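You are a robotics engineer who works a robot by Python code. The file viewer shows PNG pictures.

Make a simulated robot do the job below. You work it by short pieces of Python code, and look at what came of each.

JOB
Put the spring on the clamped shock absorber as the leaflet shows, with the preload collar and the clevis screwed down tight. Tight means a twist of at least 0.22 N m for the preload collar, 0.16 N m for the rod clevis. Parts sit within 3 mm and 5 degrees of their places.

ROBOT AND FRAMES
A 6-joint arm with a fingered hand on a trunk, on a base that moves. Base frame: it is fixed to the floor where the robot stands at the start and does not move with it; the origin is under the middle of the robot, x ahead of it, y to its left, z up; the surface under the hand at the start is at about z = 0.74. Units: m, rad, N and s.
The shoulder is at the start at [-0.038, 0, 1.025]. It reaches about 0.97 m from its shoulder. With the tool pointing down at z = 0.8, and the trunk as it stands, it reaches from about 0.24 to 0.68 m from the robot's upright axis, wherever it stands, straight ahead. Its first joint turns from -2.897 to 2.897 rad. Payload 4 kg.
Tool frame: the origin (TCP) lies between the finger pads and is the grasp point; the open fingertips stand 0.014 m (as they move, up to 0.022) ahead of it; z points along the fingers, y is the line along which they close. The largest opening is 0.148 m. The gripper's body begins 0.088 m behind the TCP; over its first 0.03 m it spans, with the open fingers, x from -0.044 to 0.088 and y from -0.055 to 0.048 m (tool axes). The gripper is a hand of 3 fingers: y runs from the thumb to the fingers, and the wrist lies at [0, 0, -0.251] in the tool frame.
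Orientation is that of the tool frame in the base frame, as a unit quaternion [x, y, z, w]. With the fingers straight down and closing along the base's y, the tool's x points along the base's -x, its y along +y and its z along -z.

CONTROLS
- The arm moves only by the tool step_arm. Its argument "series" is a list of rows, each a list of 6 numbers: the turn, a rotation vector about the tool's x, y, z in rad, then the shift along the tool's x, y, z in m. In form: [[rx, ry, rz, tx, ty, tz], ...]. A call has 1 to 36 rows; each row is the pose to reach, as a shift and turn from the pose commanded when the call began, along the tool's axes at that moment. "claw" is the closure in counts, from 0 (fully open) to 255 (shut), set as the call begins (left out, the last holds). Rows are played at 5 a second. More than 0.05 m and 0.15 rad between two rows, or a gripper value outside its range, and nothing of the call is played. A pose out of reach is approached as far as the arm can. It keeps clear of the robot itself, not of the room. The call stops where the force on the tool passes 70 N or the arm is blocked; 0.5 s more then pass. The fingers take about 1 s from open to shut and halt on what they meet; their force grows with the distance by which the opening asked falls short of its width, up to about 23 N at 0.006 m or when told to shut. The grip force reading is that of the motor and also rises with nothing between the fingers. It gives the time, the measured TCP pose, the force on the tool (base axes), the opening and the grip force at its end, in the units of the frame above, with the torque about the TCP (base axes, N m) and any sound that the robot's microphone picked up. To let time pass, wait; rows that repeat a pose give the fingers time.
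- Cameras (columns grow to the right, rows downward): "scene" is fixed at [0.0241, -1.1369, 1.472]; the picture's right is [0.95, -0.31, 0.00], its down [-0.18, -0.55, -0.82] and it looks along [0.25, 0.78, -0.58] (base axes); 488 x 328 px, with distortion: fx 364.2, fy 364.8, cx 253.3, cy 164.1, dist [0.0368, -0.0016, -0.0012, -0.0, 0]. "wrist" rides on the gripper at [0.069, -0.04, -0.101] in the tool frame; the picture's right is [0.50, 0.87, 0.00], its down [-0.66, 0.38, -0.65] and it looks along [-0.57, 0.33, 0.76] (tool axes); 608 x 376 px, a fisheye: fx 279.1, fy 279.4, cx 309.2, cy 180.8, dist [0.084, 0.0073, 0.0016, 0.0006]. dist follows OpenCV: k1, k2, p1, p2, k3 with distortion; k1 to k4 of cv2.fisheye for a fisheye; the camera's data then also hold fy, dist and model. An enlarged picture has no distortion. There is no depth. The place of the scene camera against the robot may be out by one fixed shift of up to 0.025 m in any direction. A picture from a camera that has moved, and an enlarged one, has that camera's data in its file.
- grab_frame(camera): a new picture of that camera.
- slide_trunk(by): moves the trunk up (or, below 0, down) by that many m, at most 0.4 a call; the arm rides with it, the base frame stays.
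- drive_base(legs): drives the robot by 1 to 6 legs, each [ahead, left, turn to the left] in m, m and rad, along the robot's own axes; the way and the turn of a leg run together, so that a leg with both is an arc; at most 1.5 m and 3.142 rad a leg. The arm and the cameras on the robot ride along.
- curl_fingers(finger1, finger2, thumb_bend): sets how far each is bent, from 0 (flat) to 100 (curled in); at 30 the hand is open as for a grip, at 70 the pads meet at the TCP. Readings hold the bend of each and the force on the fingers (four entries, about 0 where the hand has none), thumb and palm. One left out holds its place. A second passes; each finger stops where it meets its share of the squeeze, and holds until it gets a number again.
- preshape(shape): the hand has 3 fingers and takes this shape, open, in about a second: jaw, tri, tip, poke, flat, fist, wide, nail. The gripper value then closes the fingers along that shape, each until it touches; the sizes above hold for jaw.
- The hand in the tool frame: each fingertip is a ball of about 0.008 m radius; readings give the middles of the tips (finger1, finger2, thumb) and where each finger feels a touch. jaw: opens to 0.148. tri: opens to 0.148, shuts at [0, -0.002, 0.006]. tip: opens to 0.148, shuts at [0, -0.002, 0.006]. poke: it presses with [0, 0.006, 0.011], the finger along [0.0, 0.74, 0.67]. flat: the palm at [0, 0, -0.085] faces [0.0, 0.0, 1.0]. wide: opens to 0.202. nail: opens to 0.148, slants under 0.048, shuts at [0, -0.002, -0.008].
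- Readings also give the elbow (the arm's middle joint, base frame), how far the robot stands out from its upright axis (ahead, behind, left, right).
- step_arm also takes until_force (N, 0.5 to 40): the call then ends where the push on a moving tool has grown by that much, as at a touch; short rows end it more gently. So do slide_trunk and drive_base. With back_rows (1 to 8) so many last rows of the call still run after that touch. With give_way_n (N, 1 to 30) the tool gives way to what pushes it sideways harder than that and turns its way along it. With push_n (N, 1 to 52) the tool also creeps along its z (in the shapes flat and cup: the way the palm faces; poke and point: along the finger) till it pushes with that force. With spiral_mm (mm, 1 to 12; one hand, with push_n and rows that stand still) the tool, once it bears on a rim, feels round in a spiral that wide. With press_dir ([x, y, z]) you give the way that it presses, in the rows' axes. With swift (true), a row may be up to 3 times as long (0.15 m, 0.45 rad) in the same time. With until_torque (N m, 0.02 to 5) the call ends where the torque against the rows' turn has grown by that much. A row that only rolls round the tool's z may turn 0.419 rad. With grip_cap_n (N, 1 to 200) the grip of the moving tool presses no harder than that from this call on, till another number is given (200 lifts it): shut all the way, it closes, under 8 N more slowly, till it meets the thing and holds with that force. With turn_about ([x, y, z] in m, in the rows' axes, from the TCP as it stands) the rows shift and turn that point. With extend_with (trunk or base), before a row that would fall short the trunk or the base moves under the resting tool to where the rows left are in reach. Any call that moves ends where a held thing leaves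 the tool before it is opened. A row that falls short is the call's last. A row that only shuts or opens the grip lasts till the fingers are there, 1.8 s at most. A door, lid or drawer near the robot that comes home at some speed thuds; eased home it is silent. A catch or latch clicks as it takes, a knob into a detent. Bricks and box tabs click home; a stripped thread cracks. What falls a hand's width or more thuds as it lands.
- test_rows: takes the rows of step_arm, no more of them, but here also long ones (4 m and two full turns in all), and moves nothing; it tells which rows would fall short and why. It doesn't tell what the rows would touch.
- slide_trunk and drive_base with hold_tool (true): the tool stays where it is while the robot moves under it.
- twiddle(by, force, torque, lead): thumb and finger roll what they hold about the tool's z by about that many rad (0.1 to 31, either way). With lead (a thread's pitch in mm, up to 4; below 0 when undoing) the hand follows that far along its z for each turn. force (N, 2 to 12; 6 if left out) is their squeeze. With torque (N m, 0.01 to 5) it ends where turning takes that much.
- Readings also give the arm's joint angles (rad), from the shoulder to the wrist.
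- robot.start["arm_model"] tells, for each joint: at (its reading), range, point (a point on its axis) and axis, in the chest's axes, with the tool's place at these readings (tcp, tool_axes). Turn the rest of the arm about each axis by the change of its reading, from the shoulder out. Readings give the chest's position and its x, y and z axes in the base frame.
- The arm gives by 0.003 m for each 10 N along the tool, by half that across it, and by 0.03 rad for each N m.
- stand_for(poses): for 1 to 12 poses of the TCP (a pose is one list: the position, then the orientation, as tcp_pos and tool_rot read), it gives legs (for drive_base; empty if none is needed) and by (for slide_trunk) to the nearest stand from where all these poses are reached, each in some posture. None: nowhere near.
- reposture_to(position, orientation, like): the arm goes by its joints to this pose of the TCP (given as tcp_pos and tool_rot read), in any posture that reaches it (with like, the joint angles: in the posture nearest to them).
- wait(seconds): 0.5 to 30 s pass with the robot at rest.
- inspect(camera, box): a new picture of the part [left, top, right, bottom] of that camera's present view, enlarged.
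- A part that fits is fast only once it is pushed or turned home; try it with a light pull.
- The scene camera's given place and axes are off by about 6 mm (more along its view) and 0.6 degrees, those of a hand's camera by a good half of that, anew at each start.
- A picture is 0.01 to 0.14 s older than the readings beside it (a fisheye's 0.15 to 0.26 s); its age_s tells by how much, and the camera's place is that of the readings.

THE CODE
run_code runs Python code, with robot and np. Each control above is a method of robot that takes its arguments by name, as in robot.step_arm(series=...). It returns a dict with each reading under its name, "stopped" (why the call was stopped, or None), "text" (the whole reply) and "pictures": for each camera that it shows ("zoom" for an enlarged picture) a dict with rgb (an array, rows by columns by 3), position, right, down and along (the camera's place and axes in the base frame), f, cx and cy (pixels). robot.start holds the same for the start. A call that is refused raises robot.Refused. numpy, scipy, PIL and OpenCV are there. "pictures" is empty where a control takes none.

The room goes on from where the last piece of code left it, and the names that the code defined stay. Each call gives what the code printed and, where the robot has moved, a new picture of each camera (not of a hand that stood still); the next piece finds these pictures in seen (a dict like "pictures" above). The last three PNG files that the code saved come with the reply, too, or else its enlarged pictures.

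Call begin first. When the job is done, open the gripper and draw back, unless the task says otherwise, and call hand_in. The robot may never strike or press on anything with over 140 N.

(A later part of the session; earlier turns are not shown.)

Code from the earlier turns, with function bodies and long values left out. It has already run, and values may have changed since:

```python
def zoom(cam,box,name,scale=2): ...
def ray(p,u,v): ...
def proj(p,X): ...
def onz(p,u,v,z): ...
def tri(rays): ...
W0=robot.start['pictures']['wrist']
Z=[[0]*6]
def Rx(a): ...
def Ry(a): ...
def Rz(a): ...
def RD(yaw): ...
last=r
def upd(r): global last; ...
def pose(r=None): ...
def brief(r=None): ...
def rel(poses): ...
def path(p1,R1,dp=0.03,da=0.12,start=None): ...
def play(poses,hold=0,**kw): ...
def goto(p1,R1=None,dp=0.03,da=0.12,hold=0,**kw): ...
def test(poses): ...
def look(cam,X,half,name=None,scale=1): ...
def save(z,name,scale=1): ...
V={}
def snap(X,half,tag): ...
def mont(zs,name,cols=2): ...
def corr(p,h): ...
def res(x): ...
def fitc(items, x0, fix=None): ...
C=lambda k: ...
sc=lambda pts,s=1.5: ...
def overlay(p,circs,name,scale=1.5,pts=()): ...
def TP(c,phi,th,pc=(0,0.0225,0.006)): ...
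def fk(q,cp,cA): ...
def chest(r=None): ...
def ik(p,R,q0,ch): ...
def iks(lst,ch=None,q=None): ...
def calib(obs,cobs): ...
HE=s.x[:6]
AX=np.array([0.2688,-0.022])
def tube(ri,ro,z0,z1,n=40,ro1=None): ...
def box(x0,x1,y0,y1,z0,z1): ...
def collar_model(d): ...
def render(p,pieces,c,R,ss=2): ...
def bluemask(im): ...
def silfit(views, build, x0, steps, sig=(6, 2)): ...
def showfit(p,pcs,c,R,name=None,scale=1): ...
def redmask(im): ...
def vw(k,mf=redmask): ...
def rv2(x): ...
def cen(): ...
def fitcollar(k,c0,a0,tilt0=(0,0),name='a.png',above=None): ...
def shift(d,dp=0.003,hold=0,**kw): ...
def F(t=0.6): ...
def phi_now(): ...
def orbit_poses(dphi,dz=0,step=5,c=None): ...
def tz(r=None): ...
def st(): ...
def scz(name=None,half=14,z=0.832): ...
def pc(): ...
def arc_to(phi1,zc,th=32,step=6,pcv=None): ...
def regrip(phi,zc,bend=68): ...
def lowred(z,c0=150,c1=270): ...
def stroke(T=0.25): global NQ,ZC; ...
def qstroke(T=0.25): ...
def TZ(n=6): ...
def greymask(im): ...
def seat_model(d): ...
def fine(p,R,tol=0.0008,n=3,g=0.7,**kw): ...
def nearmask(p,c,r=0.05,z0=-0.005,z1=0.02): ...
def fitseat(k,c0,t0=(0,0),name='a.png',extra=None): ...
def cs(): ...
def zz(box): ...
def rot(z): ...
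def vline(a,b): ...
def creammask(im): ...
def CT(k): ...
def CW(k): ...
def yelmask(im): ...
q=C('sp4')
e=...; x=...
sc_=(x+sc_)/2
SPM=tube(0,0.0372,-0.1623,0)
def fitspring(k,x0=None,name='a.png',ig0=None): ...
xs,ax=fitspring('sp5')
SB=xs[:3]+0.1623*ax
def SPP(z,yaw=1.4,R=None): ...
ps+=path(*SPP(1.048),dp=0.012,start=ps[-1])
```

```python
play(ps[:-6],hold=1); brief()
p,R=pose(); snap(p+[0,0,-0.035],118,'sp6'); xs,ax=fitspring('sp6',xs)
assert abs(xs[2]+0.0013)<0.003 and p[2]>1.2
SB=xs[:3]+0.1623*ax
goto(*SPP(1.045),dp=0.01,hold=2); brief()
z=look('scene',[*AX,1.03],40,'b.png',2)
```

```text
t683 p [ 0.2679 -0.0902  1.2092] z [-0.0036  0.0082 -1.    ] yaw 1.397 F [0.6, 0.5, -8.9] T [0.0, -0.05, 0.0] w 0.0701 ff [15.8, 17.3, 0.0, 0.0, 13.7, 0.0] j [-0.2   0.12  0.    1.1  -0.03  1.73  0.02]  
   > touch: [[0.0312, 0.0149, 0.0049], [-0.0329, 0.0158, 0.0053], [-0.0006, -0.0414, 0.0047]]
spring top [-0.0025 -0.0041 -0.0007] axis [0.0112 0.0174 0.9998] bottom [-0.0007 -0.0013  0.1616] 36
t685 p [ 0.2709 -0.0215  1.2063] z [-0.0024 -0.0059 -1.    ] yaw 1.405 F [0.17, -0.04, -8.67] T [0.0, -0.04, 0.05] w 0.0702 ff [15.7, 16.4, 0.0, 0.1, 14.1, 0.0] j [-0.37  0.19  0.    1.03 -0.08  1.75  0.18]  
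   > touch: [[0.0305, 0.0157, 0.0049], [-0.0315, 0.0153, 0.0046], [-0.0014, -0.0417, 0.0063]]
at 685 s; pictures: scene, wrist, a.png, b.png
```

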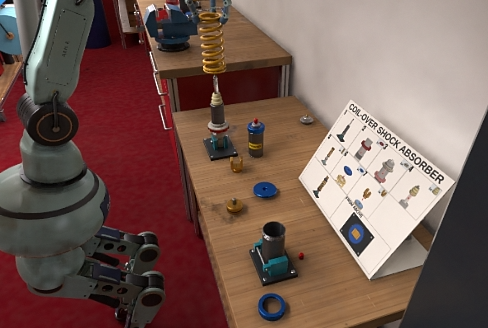

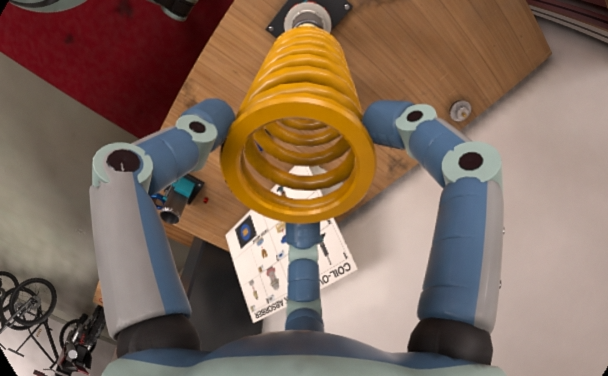

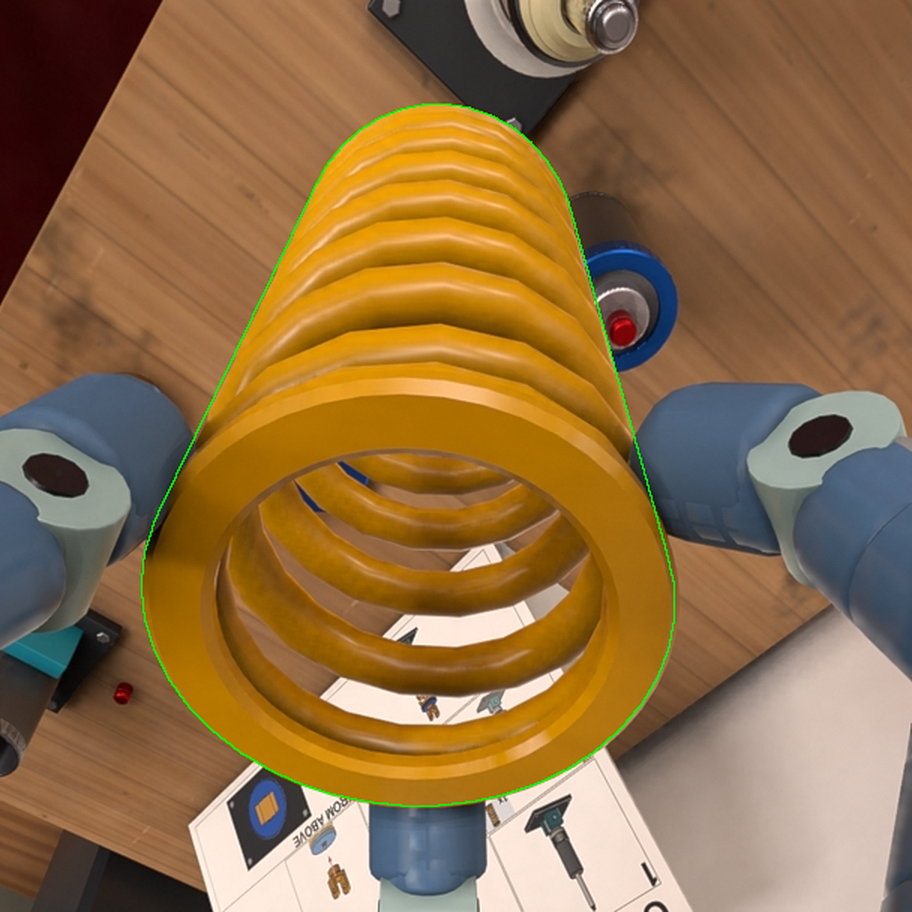

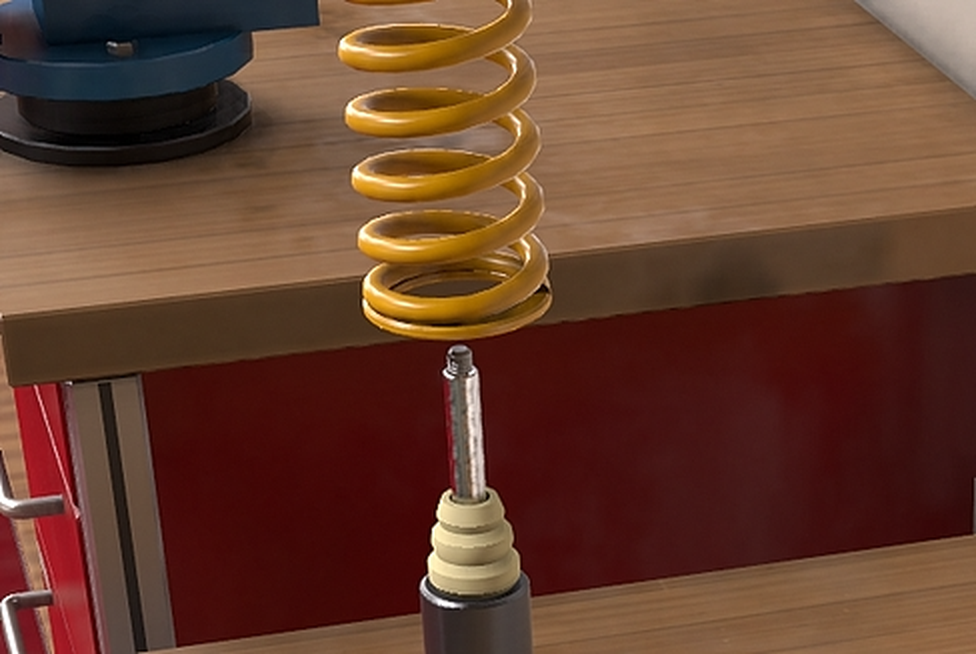

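```python
Rs=RD(1.4)@rv2(xs[3:5]).T
print(Rs@ax)
def sb(): p,R=pose(); return p+R@SB
goto(*SPP(1.0,R=Rs),dp=0.005,until_force=4,hold=1); print(sb())
r=goto(*SPP(0.935,R=Rs),dp=0.005,until_force=4,hold=1); brief(); print(sb())
if not r['stopped']:
    r=goto(*SPP(0.862,R=Rs),dp=0.004,until_force=4,hold=1); brief(); print(sb())
p,R=pose(); snap(p+[0,0,-0.035],118,'sp7'); xs,ax=fitspring('sp7',xs)
z=scz('b.png',18,0.855)
```

```text
[-0.  0. -1.]
[ 0.2687 -0.0222  1.0013]
t691 p [ 0.273  -0.0185  1.0951] z [-0.0103 -0.0123 -0.9999] yaw 1.397 F [-0.5, -0.9, -8.5] T [0.02, -0.04, 0.03] w 0.0707 ff [14.8, 16.4, 0.0, 0.1, 15.3, 0.0] j [-0.36  0.16  0.    1.39 -0.08  1.43  0.19]  
   > touch: [[0.0311, 0.0129, 0.0046], [-0.0323, 0.0141, 0.0052], [-0.0009, -0.0419, 0.0064]]
[ 0.2702 -0.0214  0.9336]
t695 p [ 0.2745 -0.021   1.0236] z [-0.0182 -0.0186 -0.9997] yaw 1.396 F [0.0, -0.6, -8.3] T [0.01, -0.04, 0.02] w 0.0707 ff [14.3, 17.0, 0.1, 0.0, 16.1, 0.0] j [-0.35  0.2   0.    1.54 -0.08  1.25  0.19]  
   > touch: [[0.0309, 0.0121, 0.0051], [-0.0317, 0.0148, 0.0053], [-0.001, -0.0421, 0.0062]]
[ 0.2704 -0.0249  0.8621]
spring top [-0.002  -0.0057 -0.0007] axis [0.0082 0.0241 0.9997] bottom [-0.0007 -0.0017  0.1615] 33
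at 696 s; pictures: scene, wrist, a.png, b.png
```

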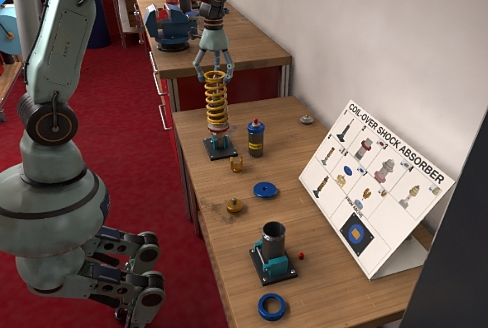

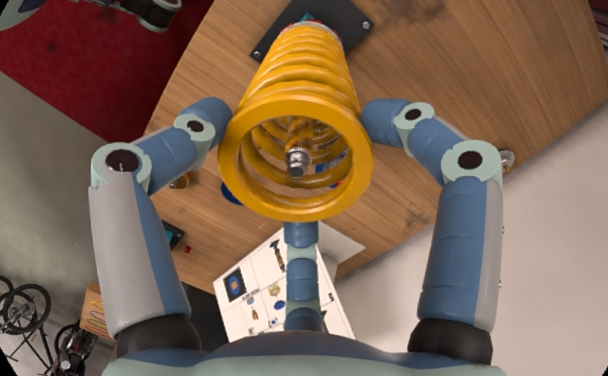

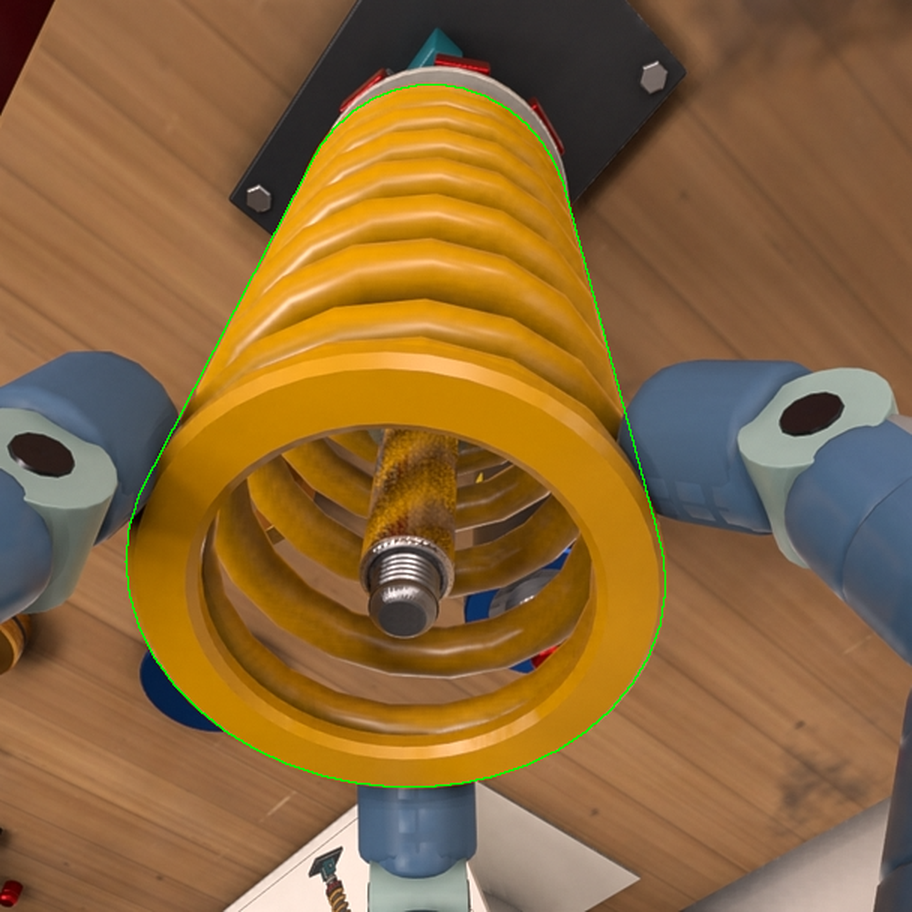

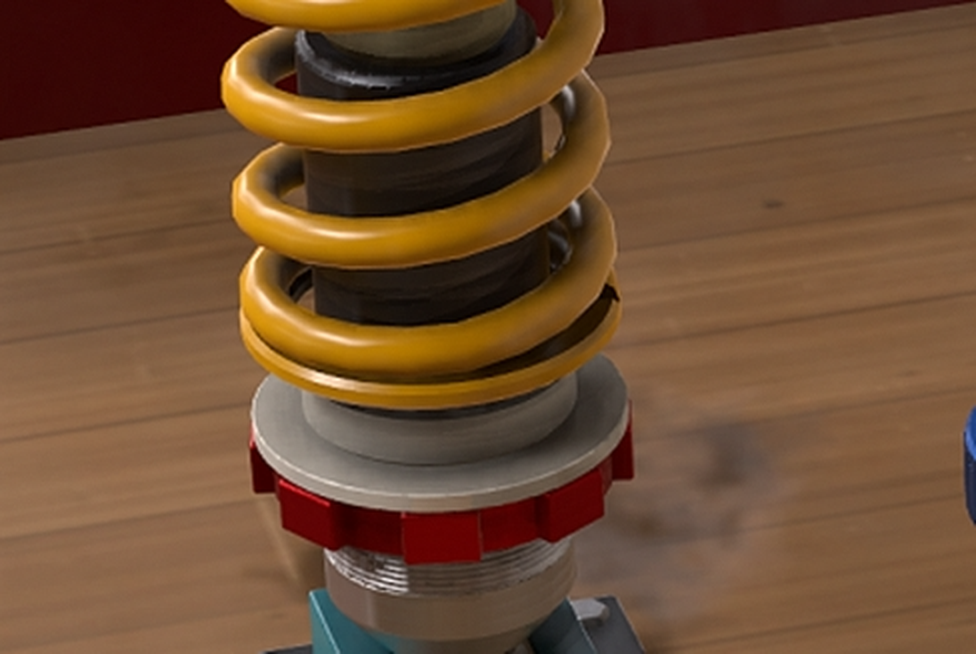

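```python
SB=xs[:3]+0.1623*ax
shift([0.0008,0.0012,-0.002],hold=1); print(sb())
r=shift([0,0,-0.024],0.001,until_force=5); brief(); print(sb(),F())
z=scz('b.png',18,0.855)
```

```text
[ 0.2696 -0.0221  0.8614]
t701 p [ 0.2735 -0.0185  1.0049] z [-0.0211 -0.0189 -0.9996] yaw 1.396 F [-0.3, -0.2, -7.2] T [0.04, -0.03, 0.01] w 0.0707 ff [13.5, 17.6, 0.0, 0.0, 17.0, 0.0] j [-0.35  0.22  0.    1.57 -0.08  1.2   0.19] STOP: stopped in row 20: the force on the tool changed by as much as was asked; the commanded pose now lies on the row's line, as far along as the tool got
   > touch: [[0.0309, 0.0128, 0.0053], [-0.0325, 0.0143, 0.0054], [-0.0009, -0.0418, 0.0065]]
   > stopped in row 20: the force on the tool changed by as much as was asked; the commanded pose now lies on the row's line, as far along as the tool got
[ 0.2685 -0.0225  0.8435] [ 0.04 -0.34 -6.83]
at 701 s; pictures: scene, wrist, b.png
```

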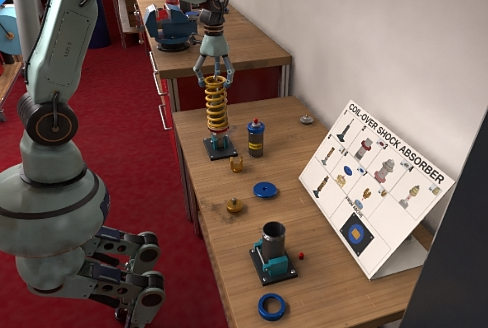

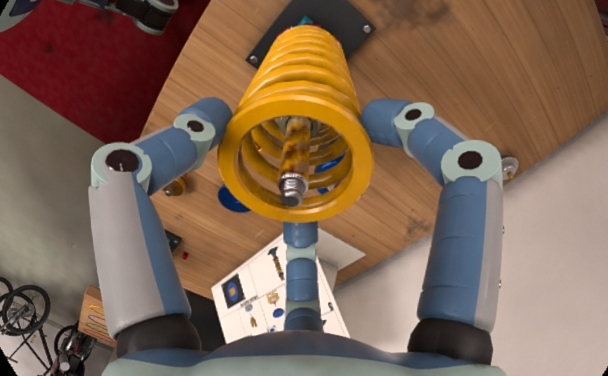

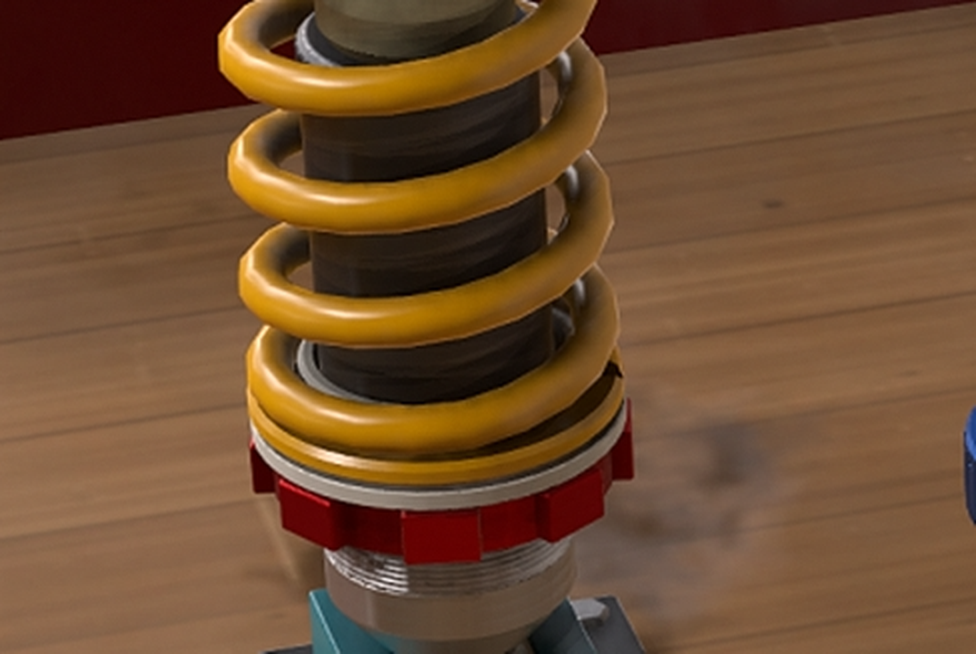

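```python
for i in range(4):
    shift([0,0,-0.0008]); f=F(); print(f,sb())
    if f[2]>-2: break
upd(robot.step_arm(series=Z*4,claw=255,grip_cap_n=6)); brief()
upd(robot.step_arm(series=Z*5,claw=80)); brief()
p,R=pose(); goto([*AX,1.08],RD(1.4),dp=0.012,da=0.01); brief()
snap([*AX,0.98],85,'sp8'); overlay(C('sp8'),[(*AX,1.004,0.0372),(*AX,1.004,0.029)],'a.png',pts=[[*AX,1.025]])
z=look('scene',[*AX,0.93],40,'b.png',2)
```

```text
[ 0.45 -0.7  -6.09] [ 0.2684 -0.0222  0.8435]
[ 0.15 -0.93 -3.98] [ 0.2683 -0.0224  0.8432]
[ 1.22 -1.23 -0.19] [ 0.2679 -0.0224  0.8435]
t705 p [ 0.2724 -0.0185  1.0051] z [-0.0182 -0.0186 -0.9997] yaw 1.396 F [1.72, -1.27, -0.02] T [0.03, -0.03, -0.02] w 0.0732 ff [2.2, 4.4, 0.0, 0.0, 2.8, 0.0] j [-0.35  0.22  0.    1.57 -0.08  1.2   0.2 ]  
   > touch: [[0.0314, 0.0129, 0.0048], [-0.0316, 0.0138, 0.0057], [-0.0008, -0.0422, 0.0051]]
t708 p [ 0.2728 -0.0179  1.0055] z [-0.0211 -0.0189 -0.9996] yaw 1.396 F [0.35, -0.24, -0.08] T [0.0, 0.0, -0.02] w 0.1013 ff [0.0, 0.0, 0.1, 0.0, 0.0, 0.0] j [-0.35  0.22  0.    1.57 -0.08  1.21  0.19]  
t710 p [ 0.2678 -0.0223  1.0779] z [ 0.0054  0.0033 -1.    ] yaw 1.407 F [0.6, 0.6, 0.1] T [0.01, 0.0, -0.01] w 0.1013 ff [0.0, 0.0, 0.1, 0.0, 0.0, 0.0] j [-0.35  0.14  0.    1.47 -0.06  1.35  0.19]
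at 710 s; pictures: scene, wrist, a.png, b.png
```

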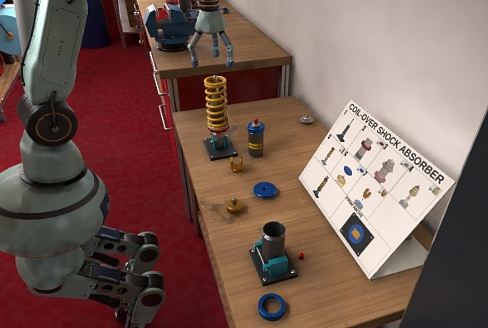

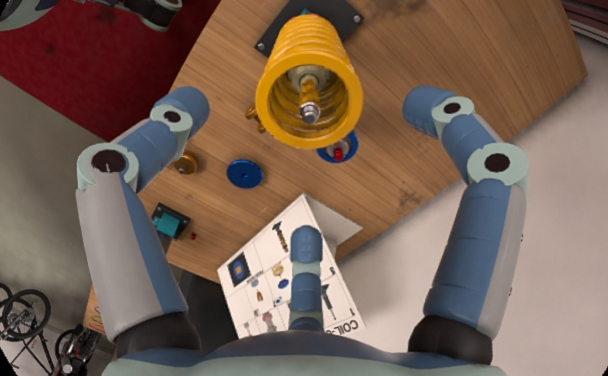

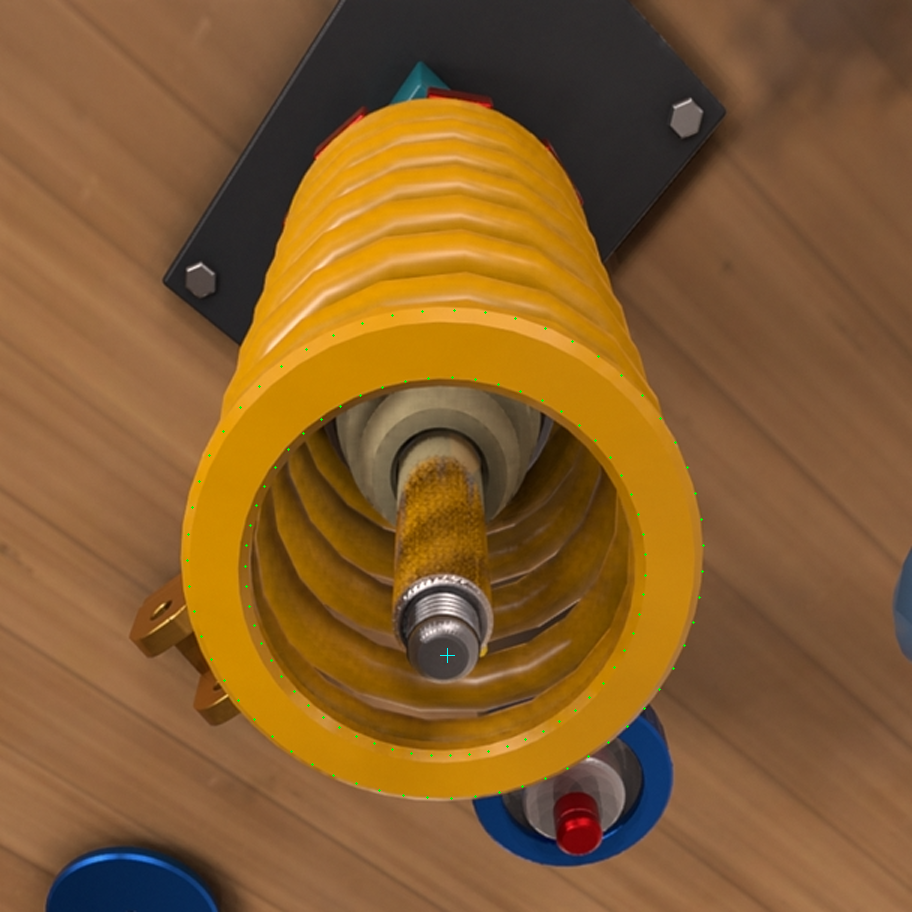

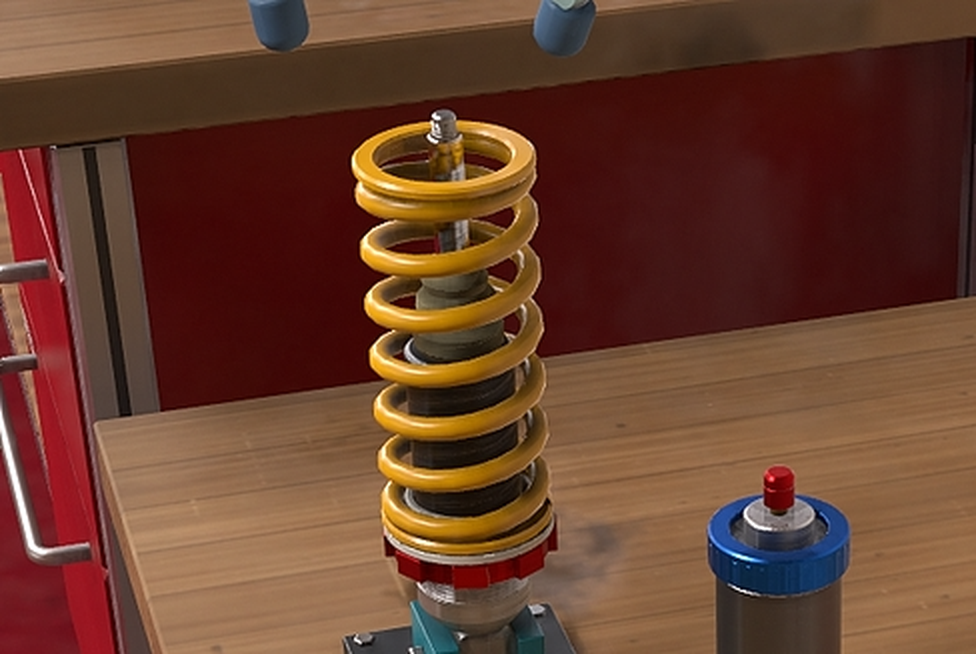

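```python
goto([0.29,-0.20,1.07],RD(1.4),dp=0.03)
goto([0.30,-0.27,0.93],RD(0.52),dp=0.025); brief()
snap([0.34,-0.31,0.75],60,'rt2'); snap([0.29,-0.17,0.76],45,'cl1')
goto([0.34,-0.31,0.84],RD(0.52),dp=0.02); brief()
snap([0.34,-0.31,0.75],75,'rt3'); mont([V['rt2'],V['rt3']],'a.png')
V['rtS']=look('scene',[0.34,-0.31,0.755],14,'b.png',2)
```

```text
t714 p [ 0.2986 -0.2691  0.9298] z [-0.0005 -0.0019 -1.    ] yaw 0.522 F [0.0, -0.4, -0.3] T [0.03, -0.02, -0.01] w 0.1013 ff [0.0, 0.1, 0.0, 0.0, 0.0, 0.0] j [ 0.2   0.3   0.    1.66  0.04  1.   -1.28]  
t717 p [ 0.3401 -0.3091  0.8411] z [-0.0044 -0.0009 -1.    ] yaw 0.522 F [0.3, -0.7, 0.1] T [-0.02, 0.0, 0.0] w 0.1013 ff [0.0, 0.1, 0.0, 0.0, 0.0, 0.0] j [ 0.26  0.54  0.    1.52  0.06  0.9  -1.34]
at 717 s; pictures: scene, wrist, a.png, b.png
```

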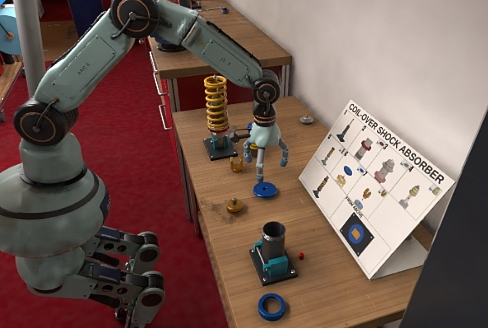

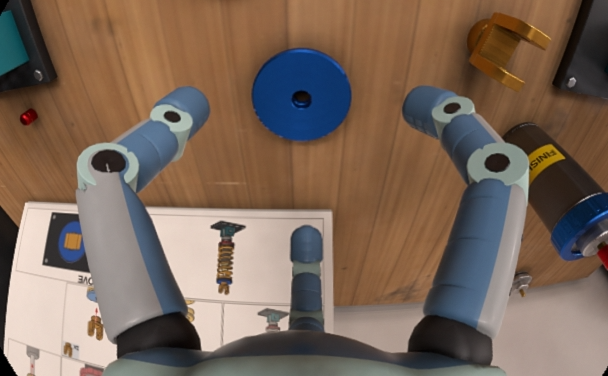

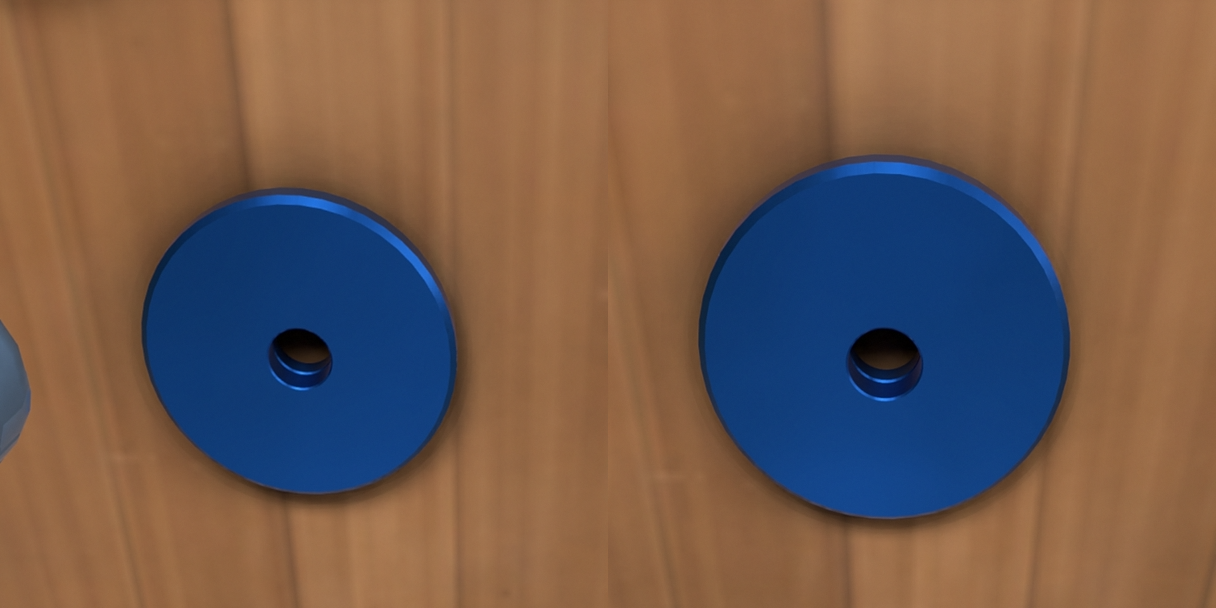

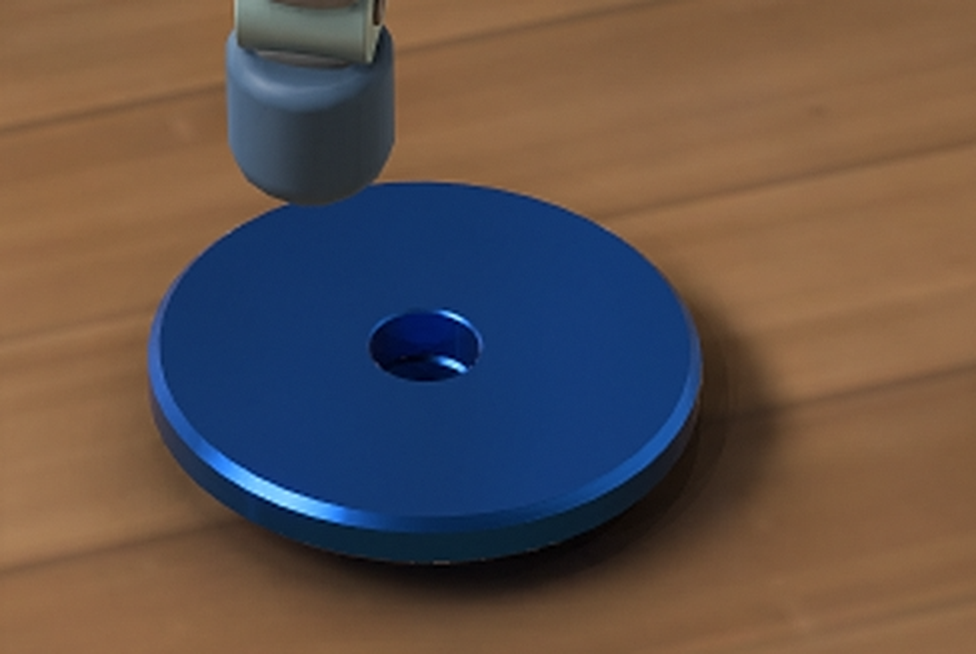

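```python
print(tri([ray(C('rt2'),300,358.5),ray(C('rt3'),277,364.5),ray(corr(W0,HE)if 0 else C('leaf'),466,123)]))
f,e=fitc([(C('rt3'),[(277,173),(98,345),(455,345),(277,515)]),(C('rt2'),[(290,205),(148,335),(451,360),(312,490)])],[0.34,-0.31,0.756,0.036]); print(f,e)
for z in (0.752,0.755,0.758):
    print(fitc([(C('rt3'),[(277,173),(98,345),(455,345),(277,515)])],[0.34,-0.31,z,0.036],{2:z}), fitc([(C('rt3'),[(277,162),(91,342),(462,342)])],[0.34,-0.31,z,0.036],{2:z-0.0015})[0],fitc([(C('rt3'),[(277,327),(238,364),(315,364),(277,402)])],[0.34,-0.31,z,0.036],{2:z})[0], onz(C('rt3'),277,368,0.74),onz(C('rt3'),277,155,z-0.007))
```

```text
(array([ 0.3415, -0.3139,  0.757 ]), [0.00037809358183382876, 0.0004431597812964422, 0.0003090710031880457])
[ 0.3438 -0.3143  0.7519  0.0357] [ 0.1  0.3  0.   0.1 -0.2 -0.2  0.1 -0.3]
(array([ 0.3438, -0.3144,  0.752 ,  0.0358]), array([-0.,  0.,  0., -0.])) [ 0.344  -0.3144  0.7505  0.0374] [ 0.3442 -0.3145  0.752   0.0079] [ 0.3501 -0.3147  0.74  ] [ 0.3068 -0.314   0.745 ]
(array([ 0.3424, -0.3143,  0.755 ,  0.0352]), array([-0.,  0.,  0., -0.])) [ 0.3426 -0.3143  0.7535  0.0368] [ 0.3428 -0.3144  0.755   0.0078] [ 0.3501 -0.3147  0.74  ] [ 0.306  -0.3139  0.748 ]
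(array([ 0.3411, -0.3142,  0.758 ,  0.0347]), array([-0.,  0.,  0., -0.])) [ 0.3413 -0.3142  0.7565  0.0363] [ 0.3415 -0.3143  0.758   0.0076] [ 0.3501 -0.3147  0.74  ] [ 0.3053 -0.3138  0.751 ]
at 717 s; pictures: none, as the robot has not moved
```

```python
rc=np.array([0.3424,-0.3143])
def retmask(im):
    im=im.astype(float); return ((im[...,0]<0.42*im[...,2])&(im[...,2]>45)).astype(np.float32)
RM=tube(0.0078,0.037,0.009,0.0135)+tube(0.0078,0.037,0.0135,0.015,ro1=0.0355)+tube(0.0078,0.0265,0,0.009)
goto([*rc,0.785],RD(0.52),dp=0.012,claw=85,hold=1); fine([*rc,0.785],RD(0.52))
snap([*rc,0.75],100,'rt4'); q=C('rt4')
x,e=silfit([(q,retmask(q['rgb']),~nearmask(q,[*rc,0.74],0.043))],lambda x:(RM,np.r_[x[:2],0.74],np.eye(3)),rc,[2e-4]*2); print(x,e)
showfit(q,RM,np.r_[x,0.74],np.eye(3),'a.png')
assert np.linalg.norm(x-rc)<0.003 and e<1500
goto([*rc,0.7573],RD(0.52),dp=0.004,until_force=2,hold=1); fine([*rc,0.7573],RD(0.52),tol=0.0006); brief()
upd(robot.step_arm(series=Z*6,claw=255,grip_cap_n=7)); brief(); print(last['fingertips'],last['grasp_force'])
shift([0,0,0.02],0.005,hold=2); brief()
z=look('scene',[*rc,0.775],16,'b.png',2)
```

```text
[ 0.3427 -0.3149] 646.7249145507812
t724 p [ 0.3414 -0.3145  0.7574] z [-0.0033  0.003  -1.    ] yaw 0.522 F [0.0, -0.1, 0.8] T [0.0, -0.01, -0.01] w 0.097 ff [0.0, 0.0, 0.0, 0.0, 0.1, 0.0] j [ 0.26  0.68  0.    1.53  0.07  0.75 -1.36]  
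t727 p [ 0.3422 -0.3144  0.7552] z [-0.0033  0.003  -1.    ] yaw 0.522 F [0.05, -0.11, 0.06] T [0.05, -0.04, -0.01] w 0.0691 ff [6.4, 6.1, 0.1, 0.0, 5.3, 0.0] j [ 0.26  0.68  0.    1.53  0.07  0.75 -1.36]  
   > touch: [[0.0323, 0.0177, 0.0055], [-0.0326, 0.0189, 0.0061], [-0.001, -0.0358, 0.0055]]
[[0.037, 0.0213, 0.006], [-0.038, 0.0218, 0.0065], [-0.0003, -0.0425, 0.0049]] 6.2
t728 p [ 0.3421 -0.3135  0.777 ] z [-0.0039  0.001  -1.    ] yaw 0.522 F [-0.1, 0.05, -1.29] T [0.0, -0.03, 0.01] w 0.0692 ff [6.7, 6.0, 0.0, 0.0, 4.9, 0.0] j [ 0.26  0.65  0.    1.53  0.07  0.78 -1.35]  
   > touch: [[0.0322, 0.0169, 0.006], [-0.0319, 0.0206, 0.0058], [0.0008, -0.0361, 0.0052]]
at 728 s; pictures: scene, wrist, a.png, b.png
```

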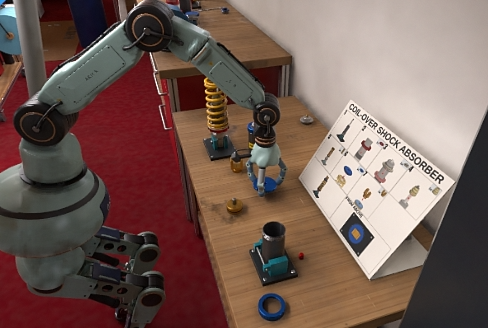

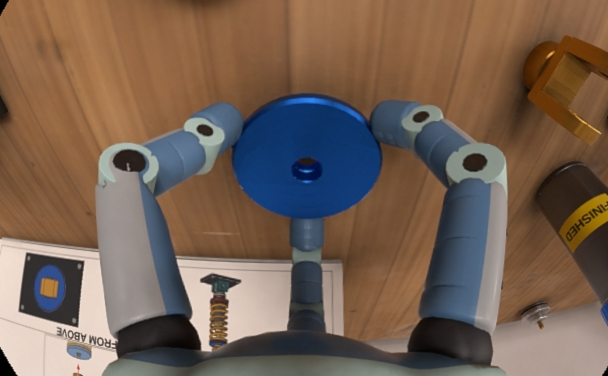

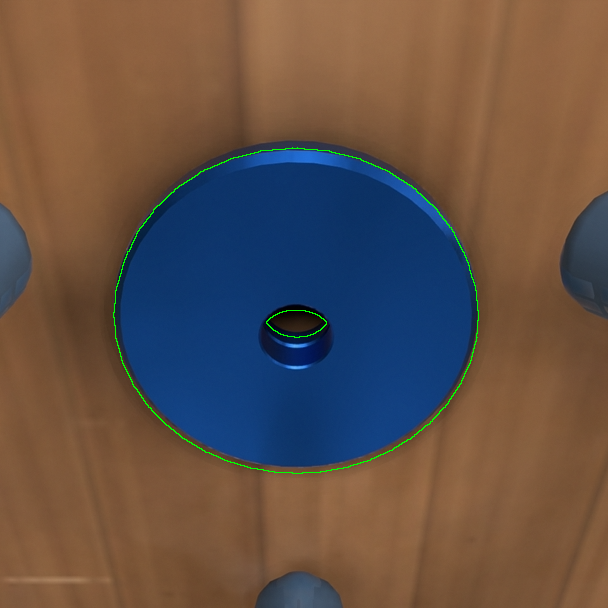

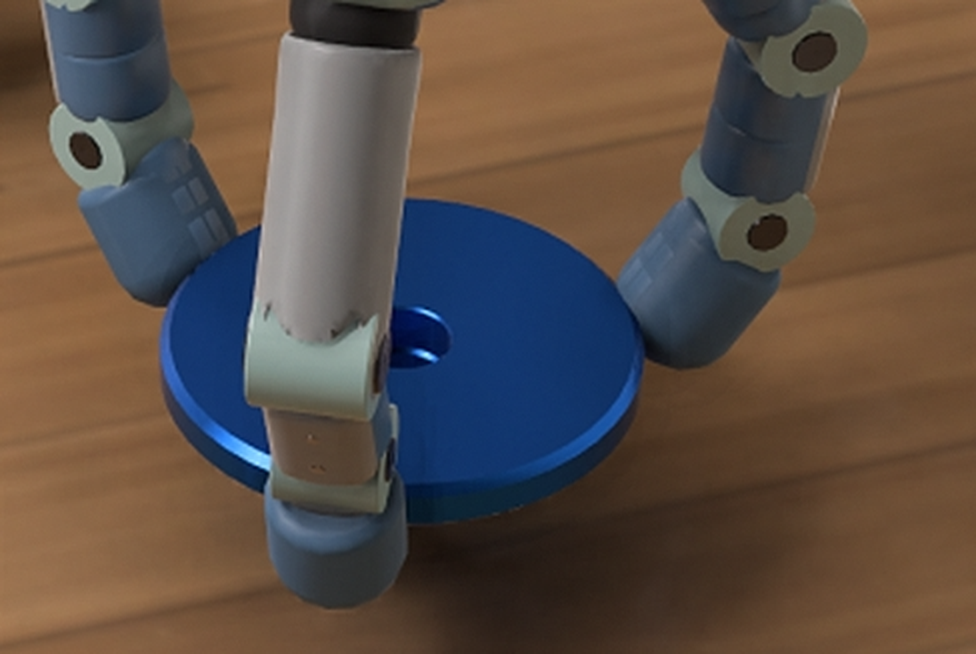

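```python
p,R=pose(); snap(p+[0,0,-0.005],90,'rt5'); save(V['rt5'],'a.png',1.5)
goto([0.33,-0.29,0.95],RD(0.52),dp=0.02)
goto([0.28,-0.17,1.07],RD(1.4),dp=0.02)
goto([*AX,1.065],RD(1.4),dp=0.015,hold=1); fine([*AX,1.06],RD(1.4)); brief()
p,R=pose(); snap(p+[0,0,-0.015],95,'rt6'); save(V['rt6'],'b.png',1.5)
V['rtS2']=look('scene',[*AX,1.035],18,'c.png',2)
```

```text
t737 p [ 0.2685 -0.022   1.0601] z [ 0.0056  0.0005 -1.    ] yaw 1.402 F [0.3, 0.2, -1.5] T [0.01, 0.0, -0.01] w 0.0694 ff [6.6, 5.8, 0.1, 0.0, 5.1, 0.0] j [-0.35  0.15  0.    1.51 -0.07  1.3   0.19]  
   > touch: [[0.0326, 0.0179, 0.0054], [-0.0327, 0.0197, 0.0054], [0.0, -0.0358, 0.0058]]
at 738 s; pictures: scene, wrist, a.png, b.png, c.png
```

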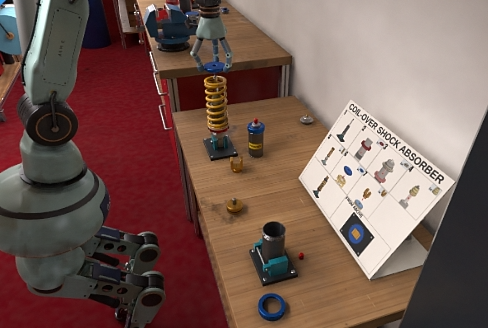

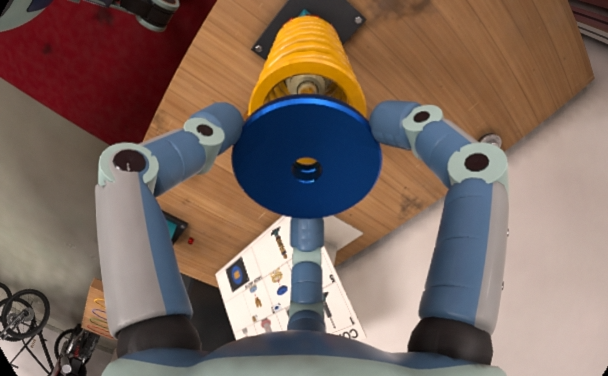

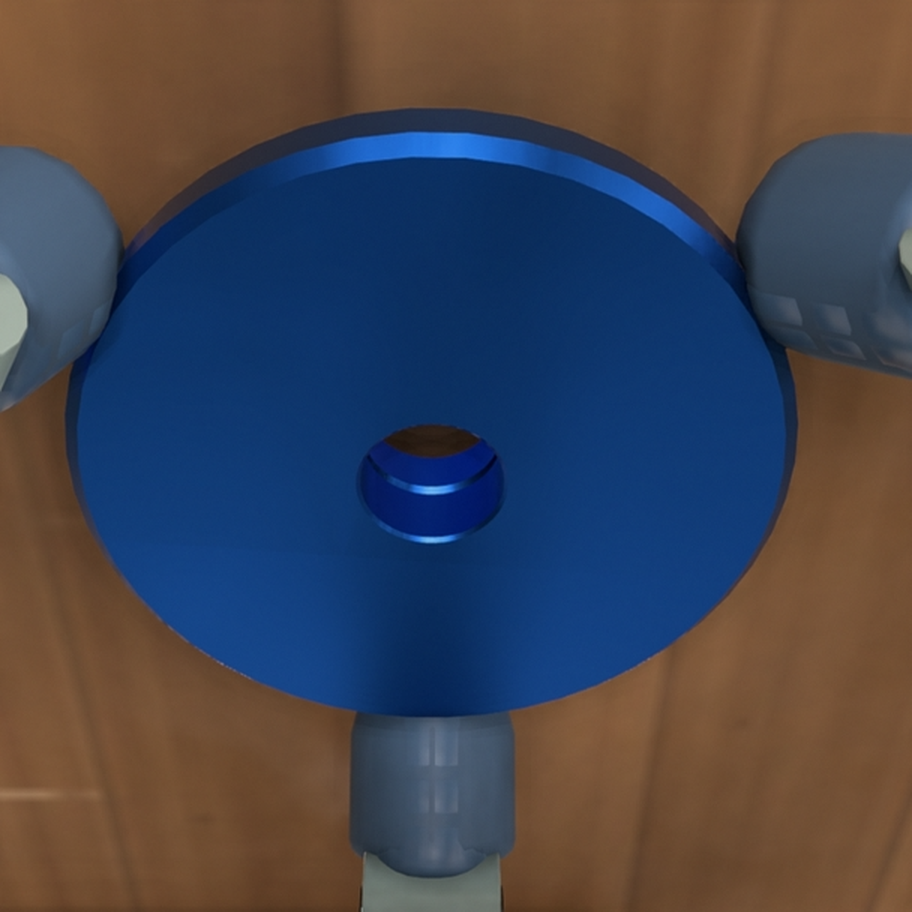

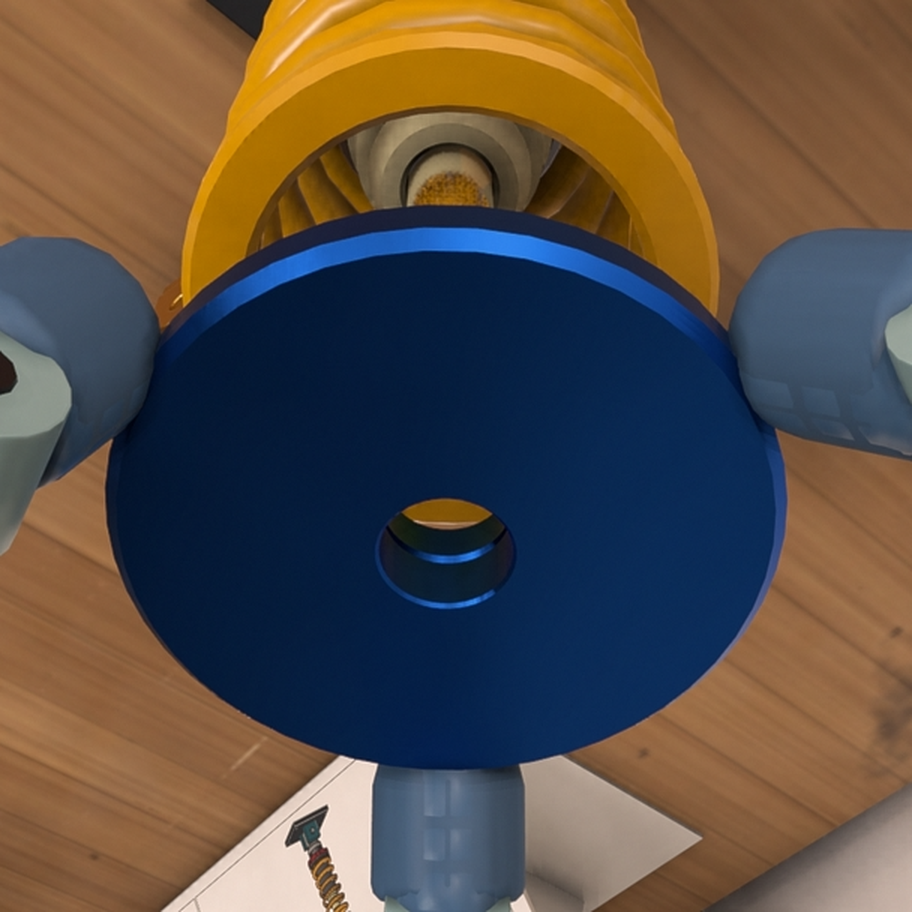

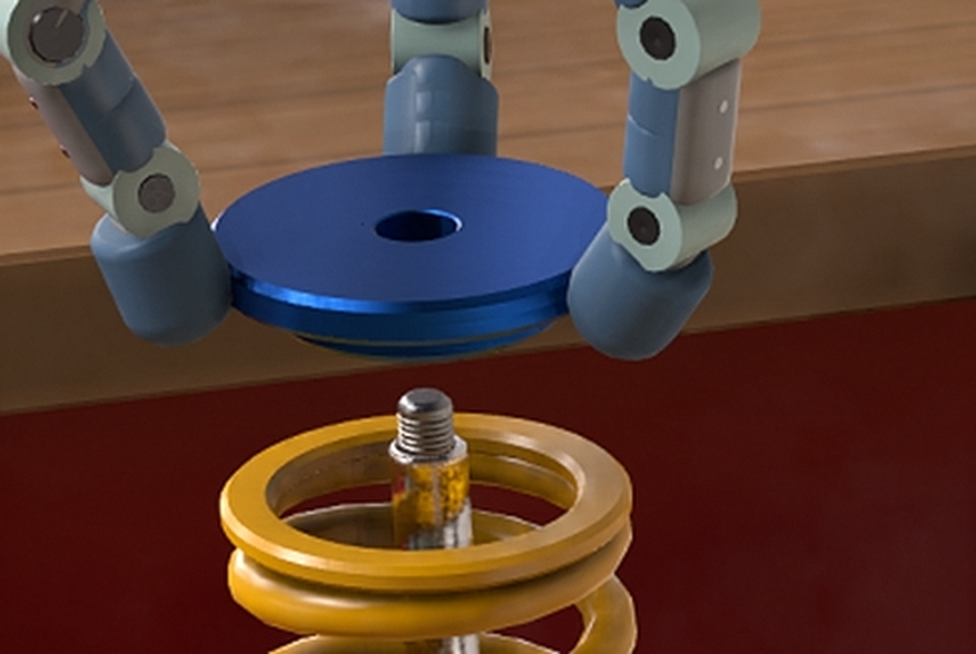

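```python
shift([-0.0003,0.0007,-0.012],0.004,hold=1); brief()
r=shift([0,0,-0.04],0.0012,until_force=3); brief(); print(F())
p,R=pose(); snap(p+[0,0,-0.005],95,'rt7'); save(V['rt7'],'b.png',1.5)
V['rtS2']=look('scene',[*AX,1.015],16,'c.png',2)
```

```text
t739 p [ 0.2674 -0.0229  1.0468] z [ 0.0043 -0.0011 -1.    ] yaw 1.402 F [0.1, -0.9, -0.8] T [-0.01, -0.01, 0.0] w 0.0694 ff [6.6, 6.0, 0.0, 0.0, 4.9, 0.0] j [-0.34  0.15  0.    1.55 -0.07  1.26  0.19]  
   > touch: [[0.0324, 0.0181, 0.0052], [-0.032, 0.0204, 0.0063], [0.0001, -0.0362, 0.0049]]
t743 p [ 0.2676 -0.0208  1.0257] z [ 0.0043 -0.0011 -1.    ] yaw 1.402 F [0.4, 0.7, -1.7] T [0.0, 0.0, 0.02] w 0.0694 ff [6.2, 5.9, 0.0, 0.0, 4.6, 0.0] j [-0.34  0.16  0.    1.59 -0.07  1.21  0.19] STOP: stopped in row 20: the force on the tool changed by as much as was asked; the commanded pose now lies on the row's line, as far along as the tool got
   > touch: [[0.0319, 0.0173, 0.0062], [-0.032, 0.0205, 0.0049], [0.0011, -0.0361, 0.0055]]
   > stopped in row 20: the force on the tool changed by as much as was asked; the commanded pose now lies on the row's line, as far along as the tool got
[ 0.22  0.97 -1.51]
at 745 s; pictures: scene, wrist, b.png, c.png
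```

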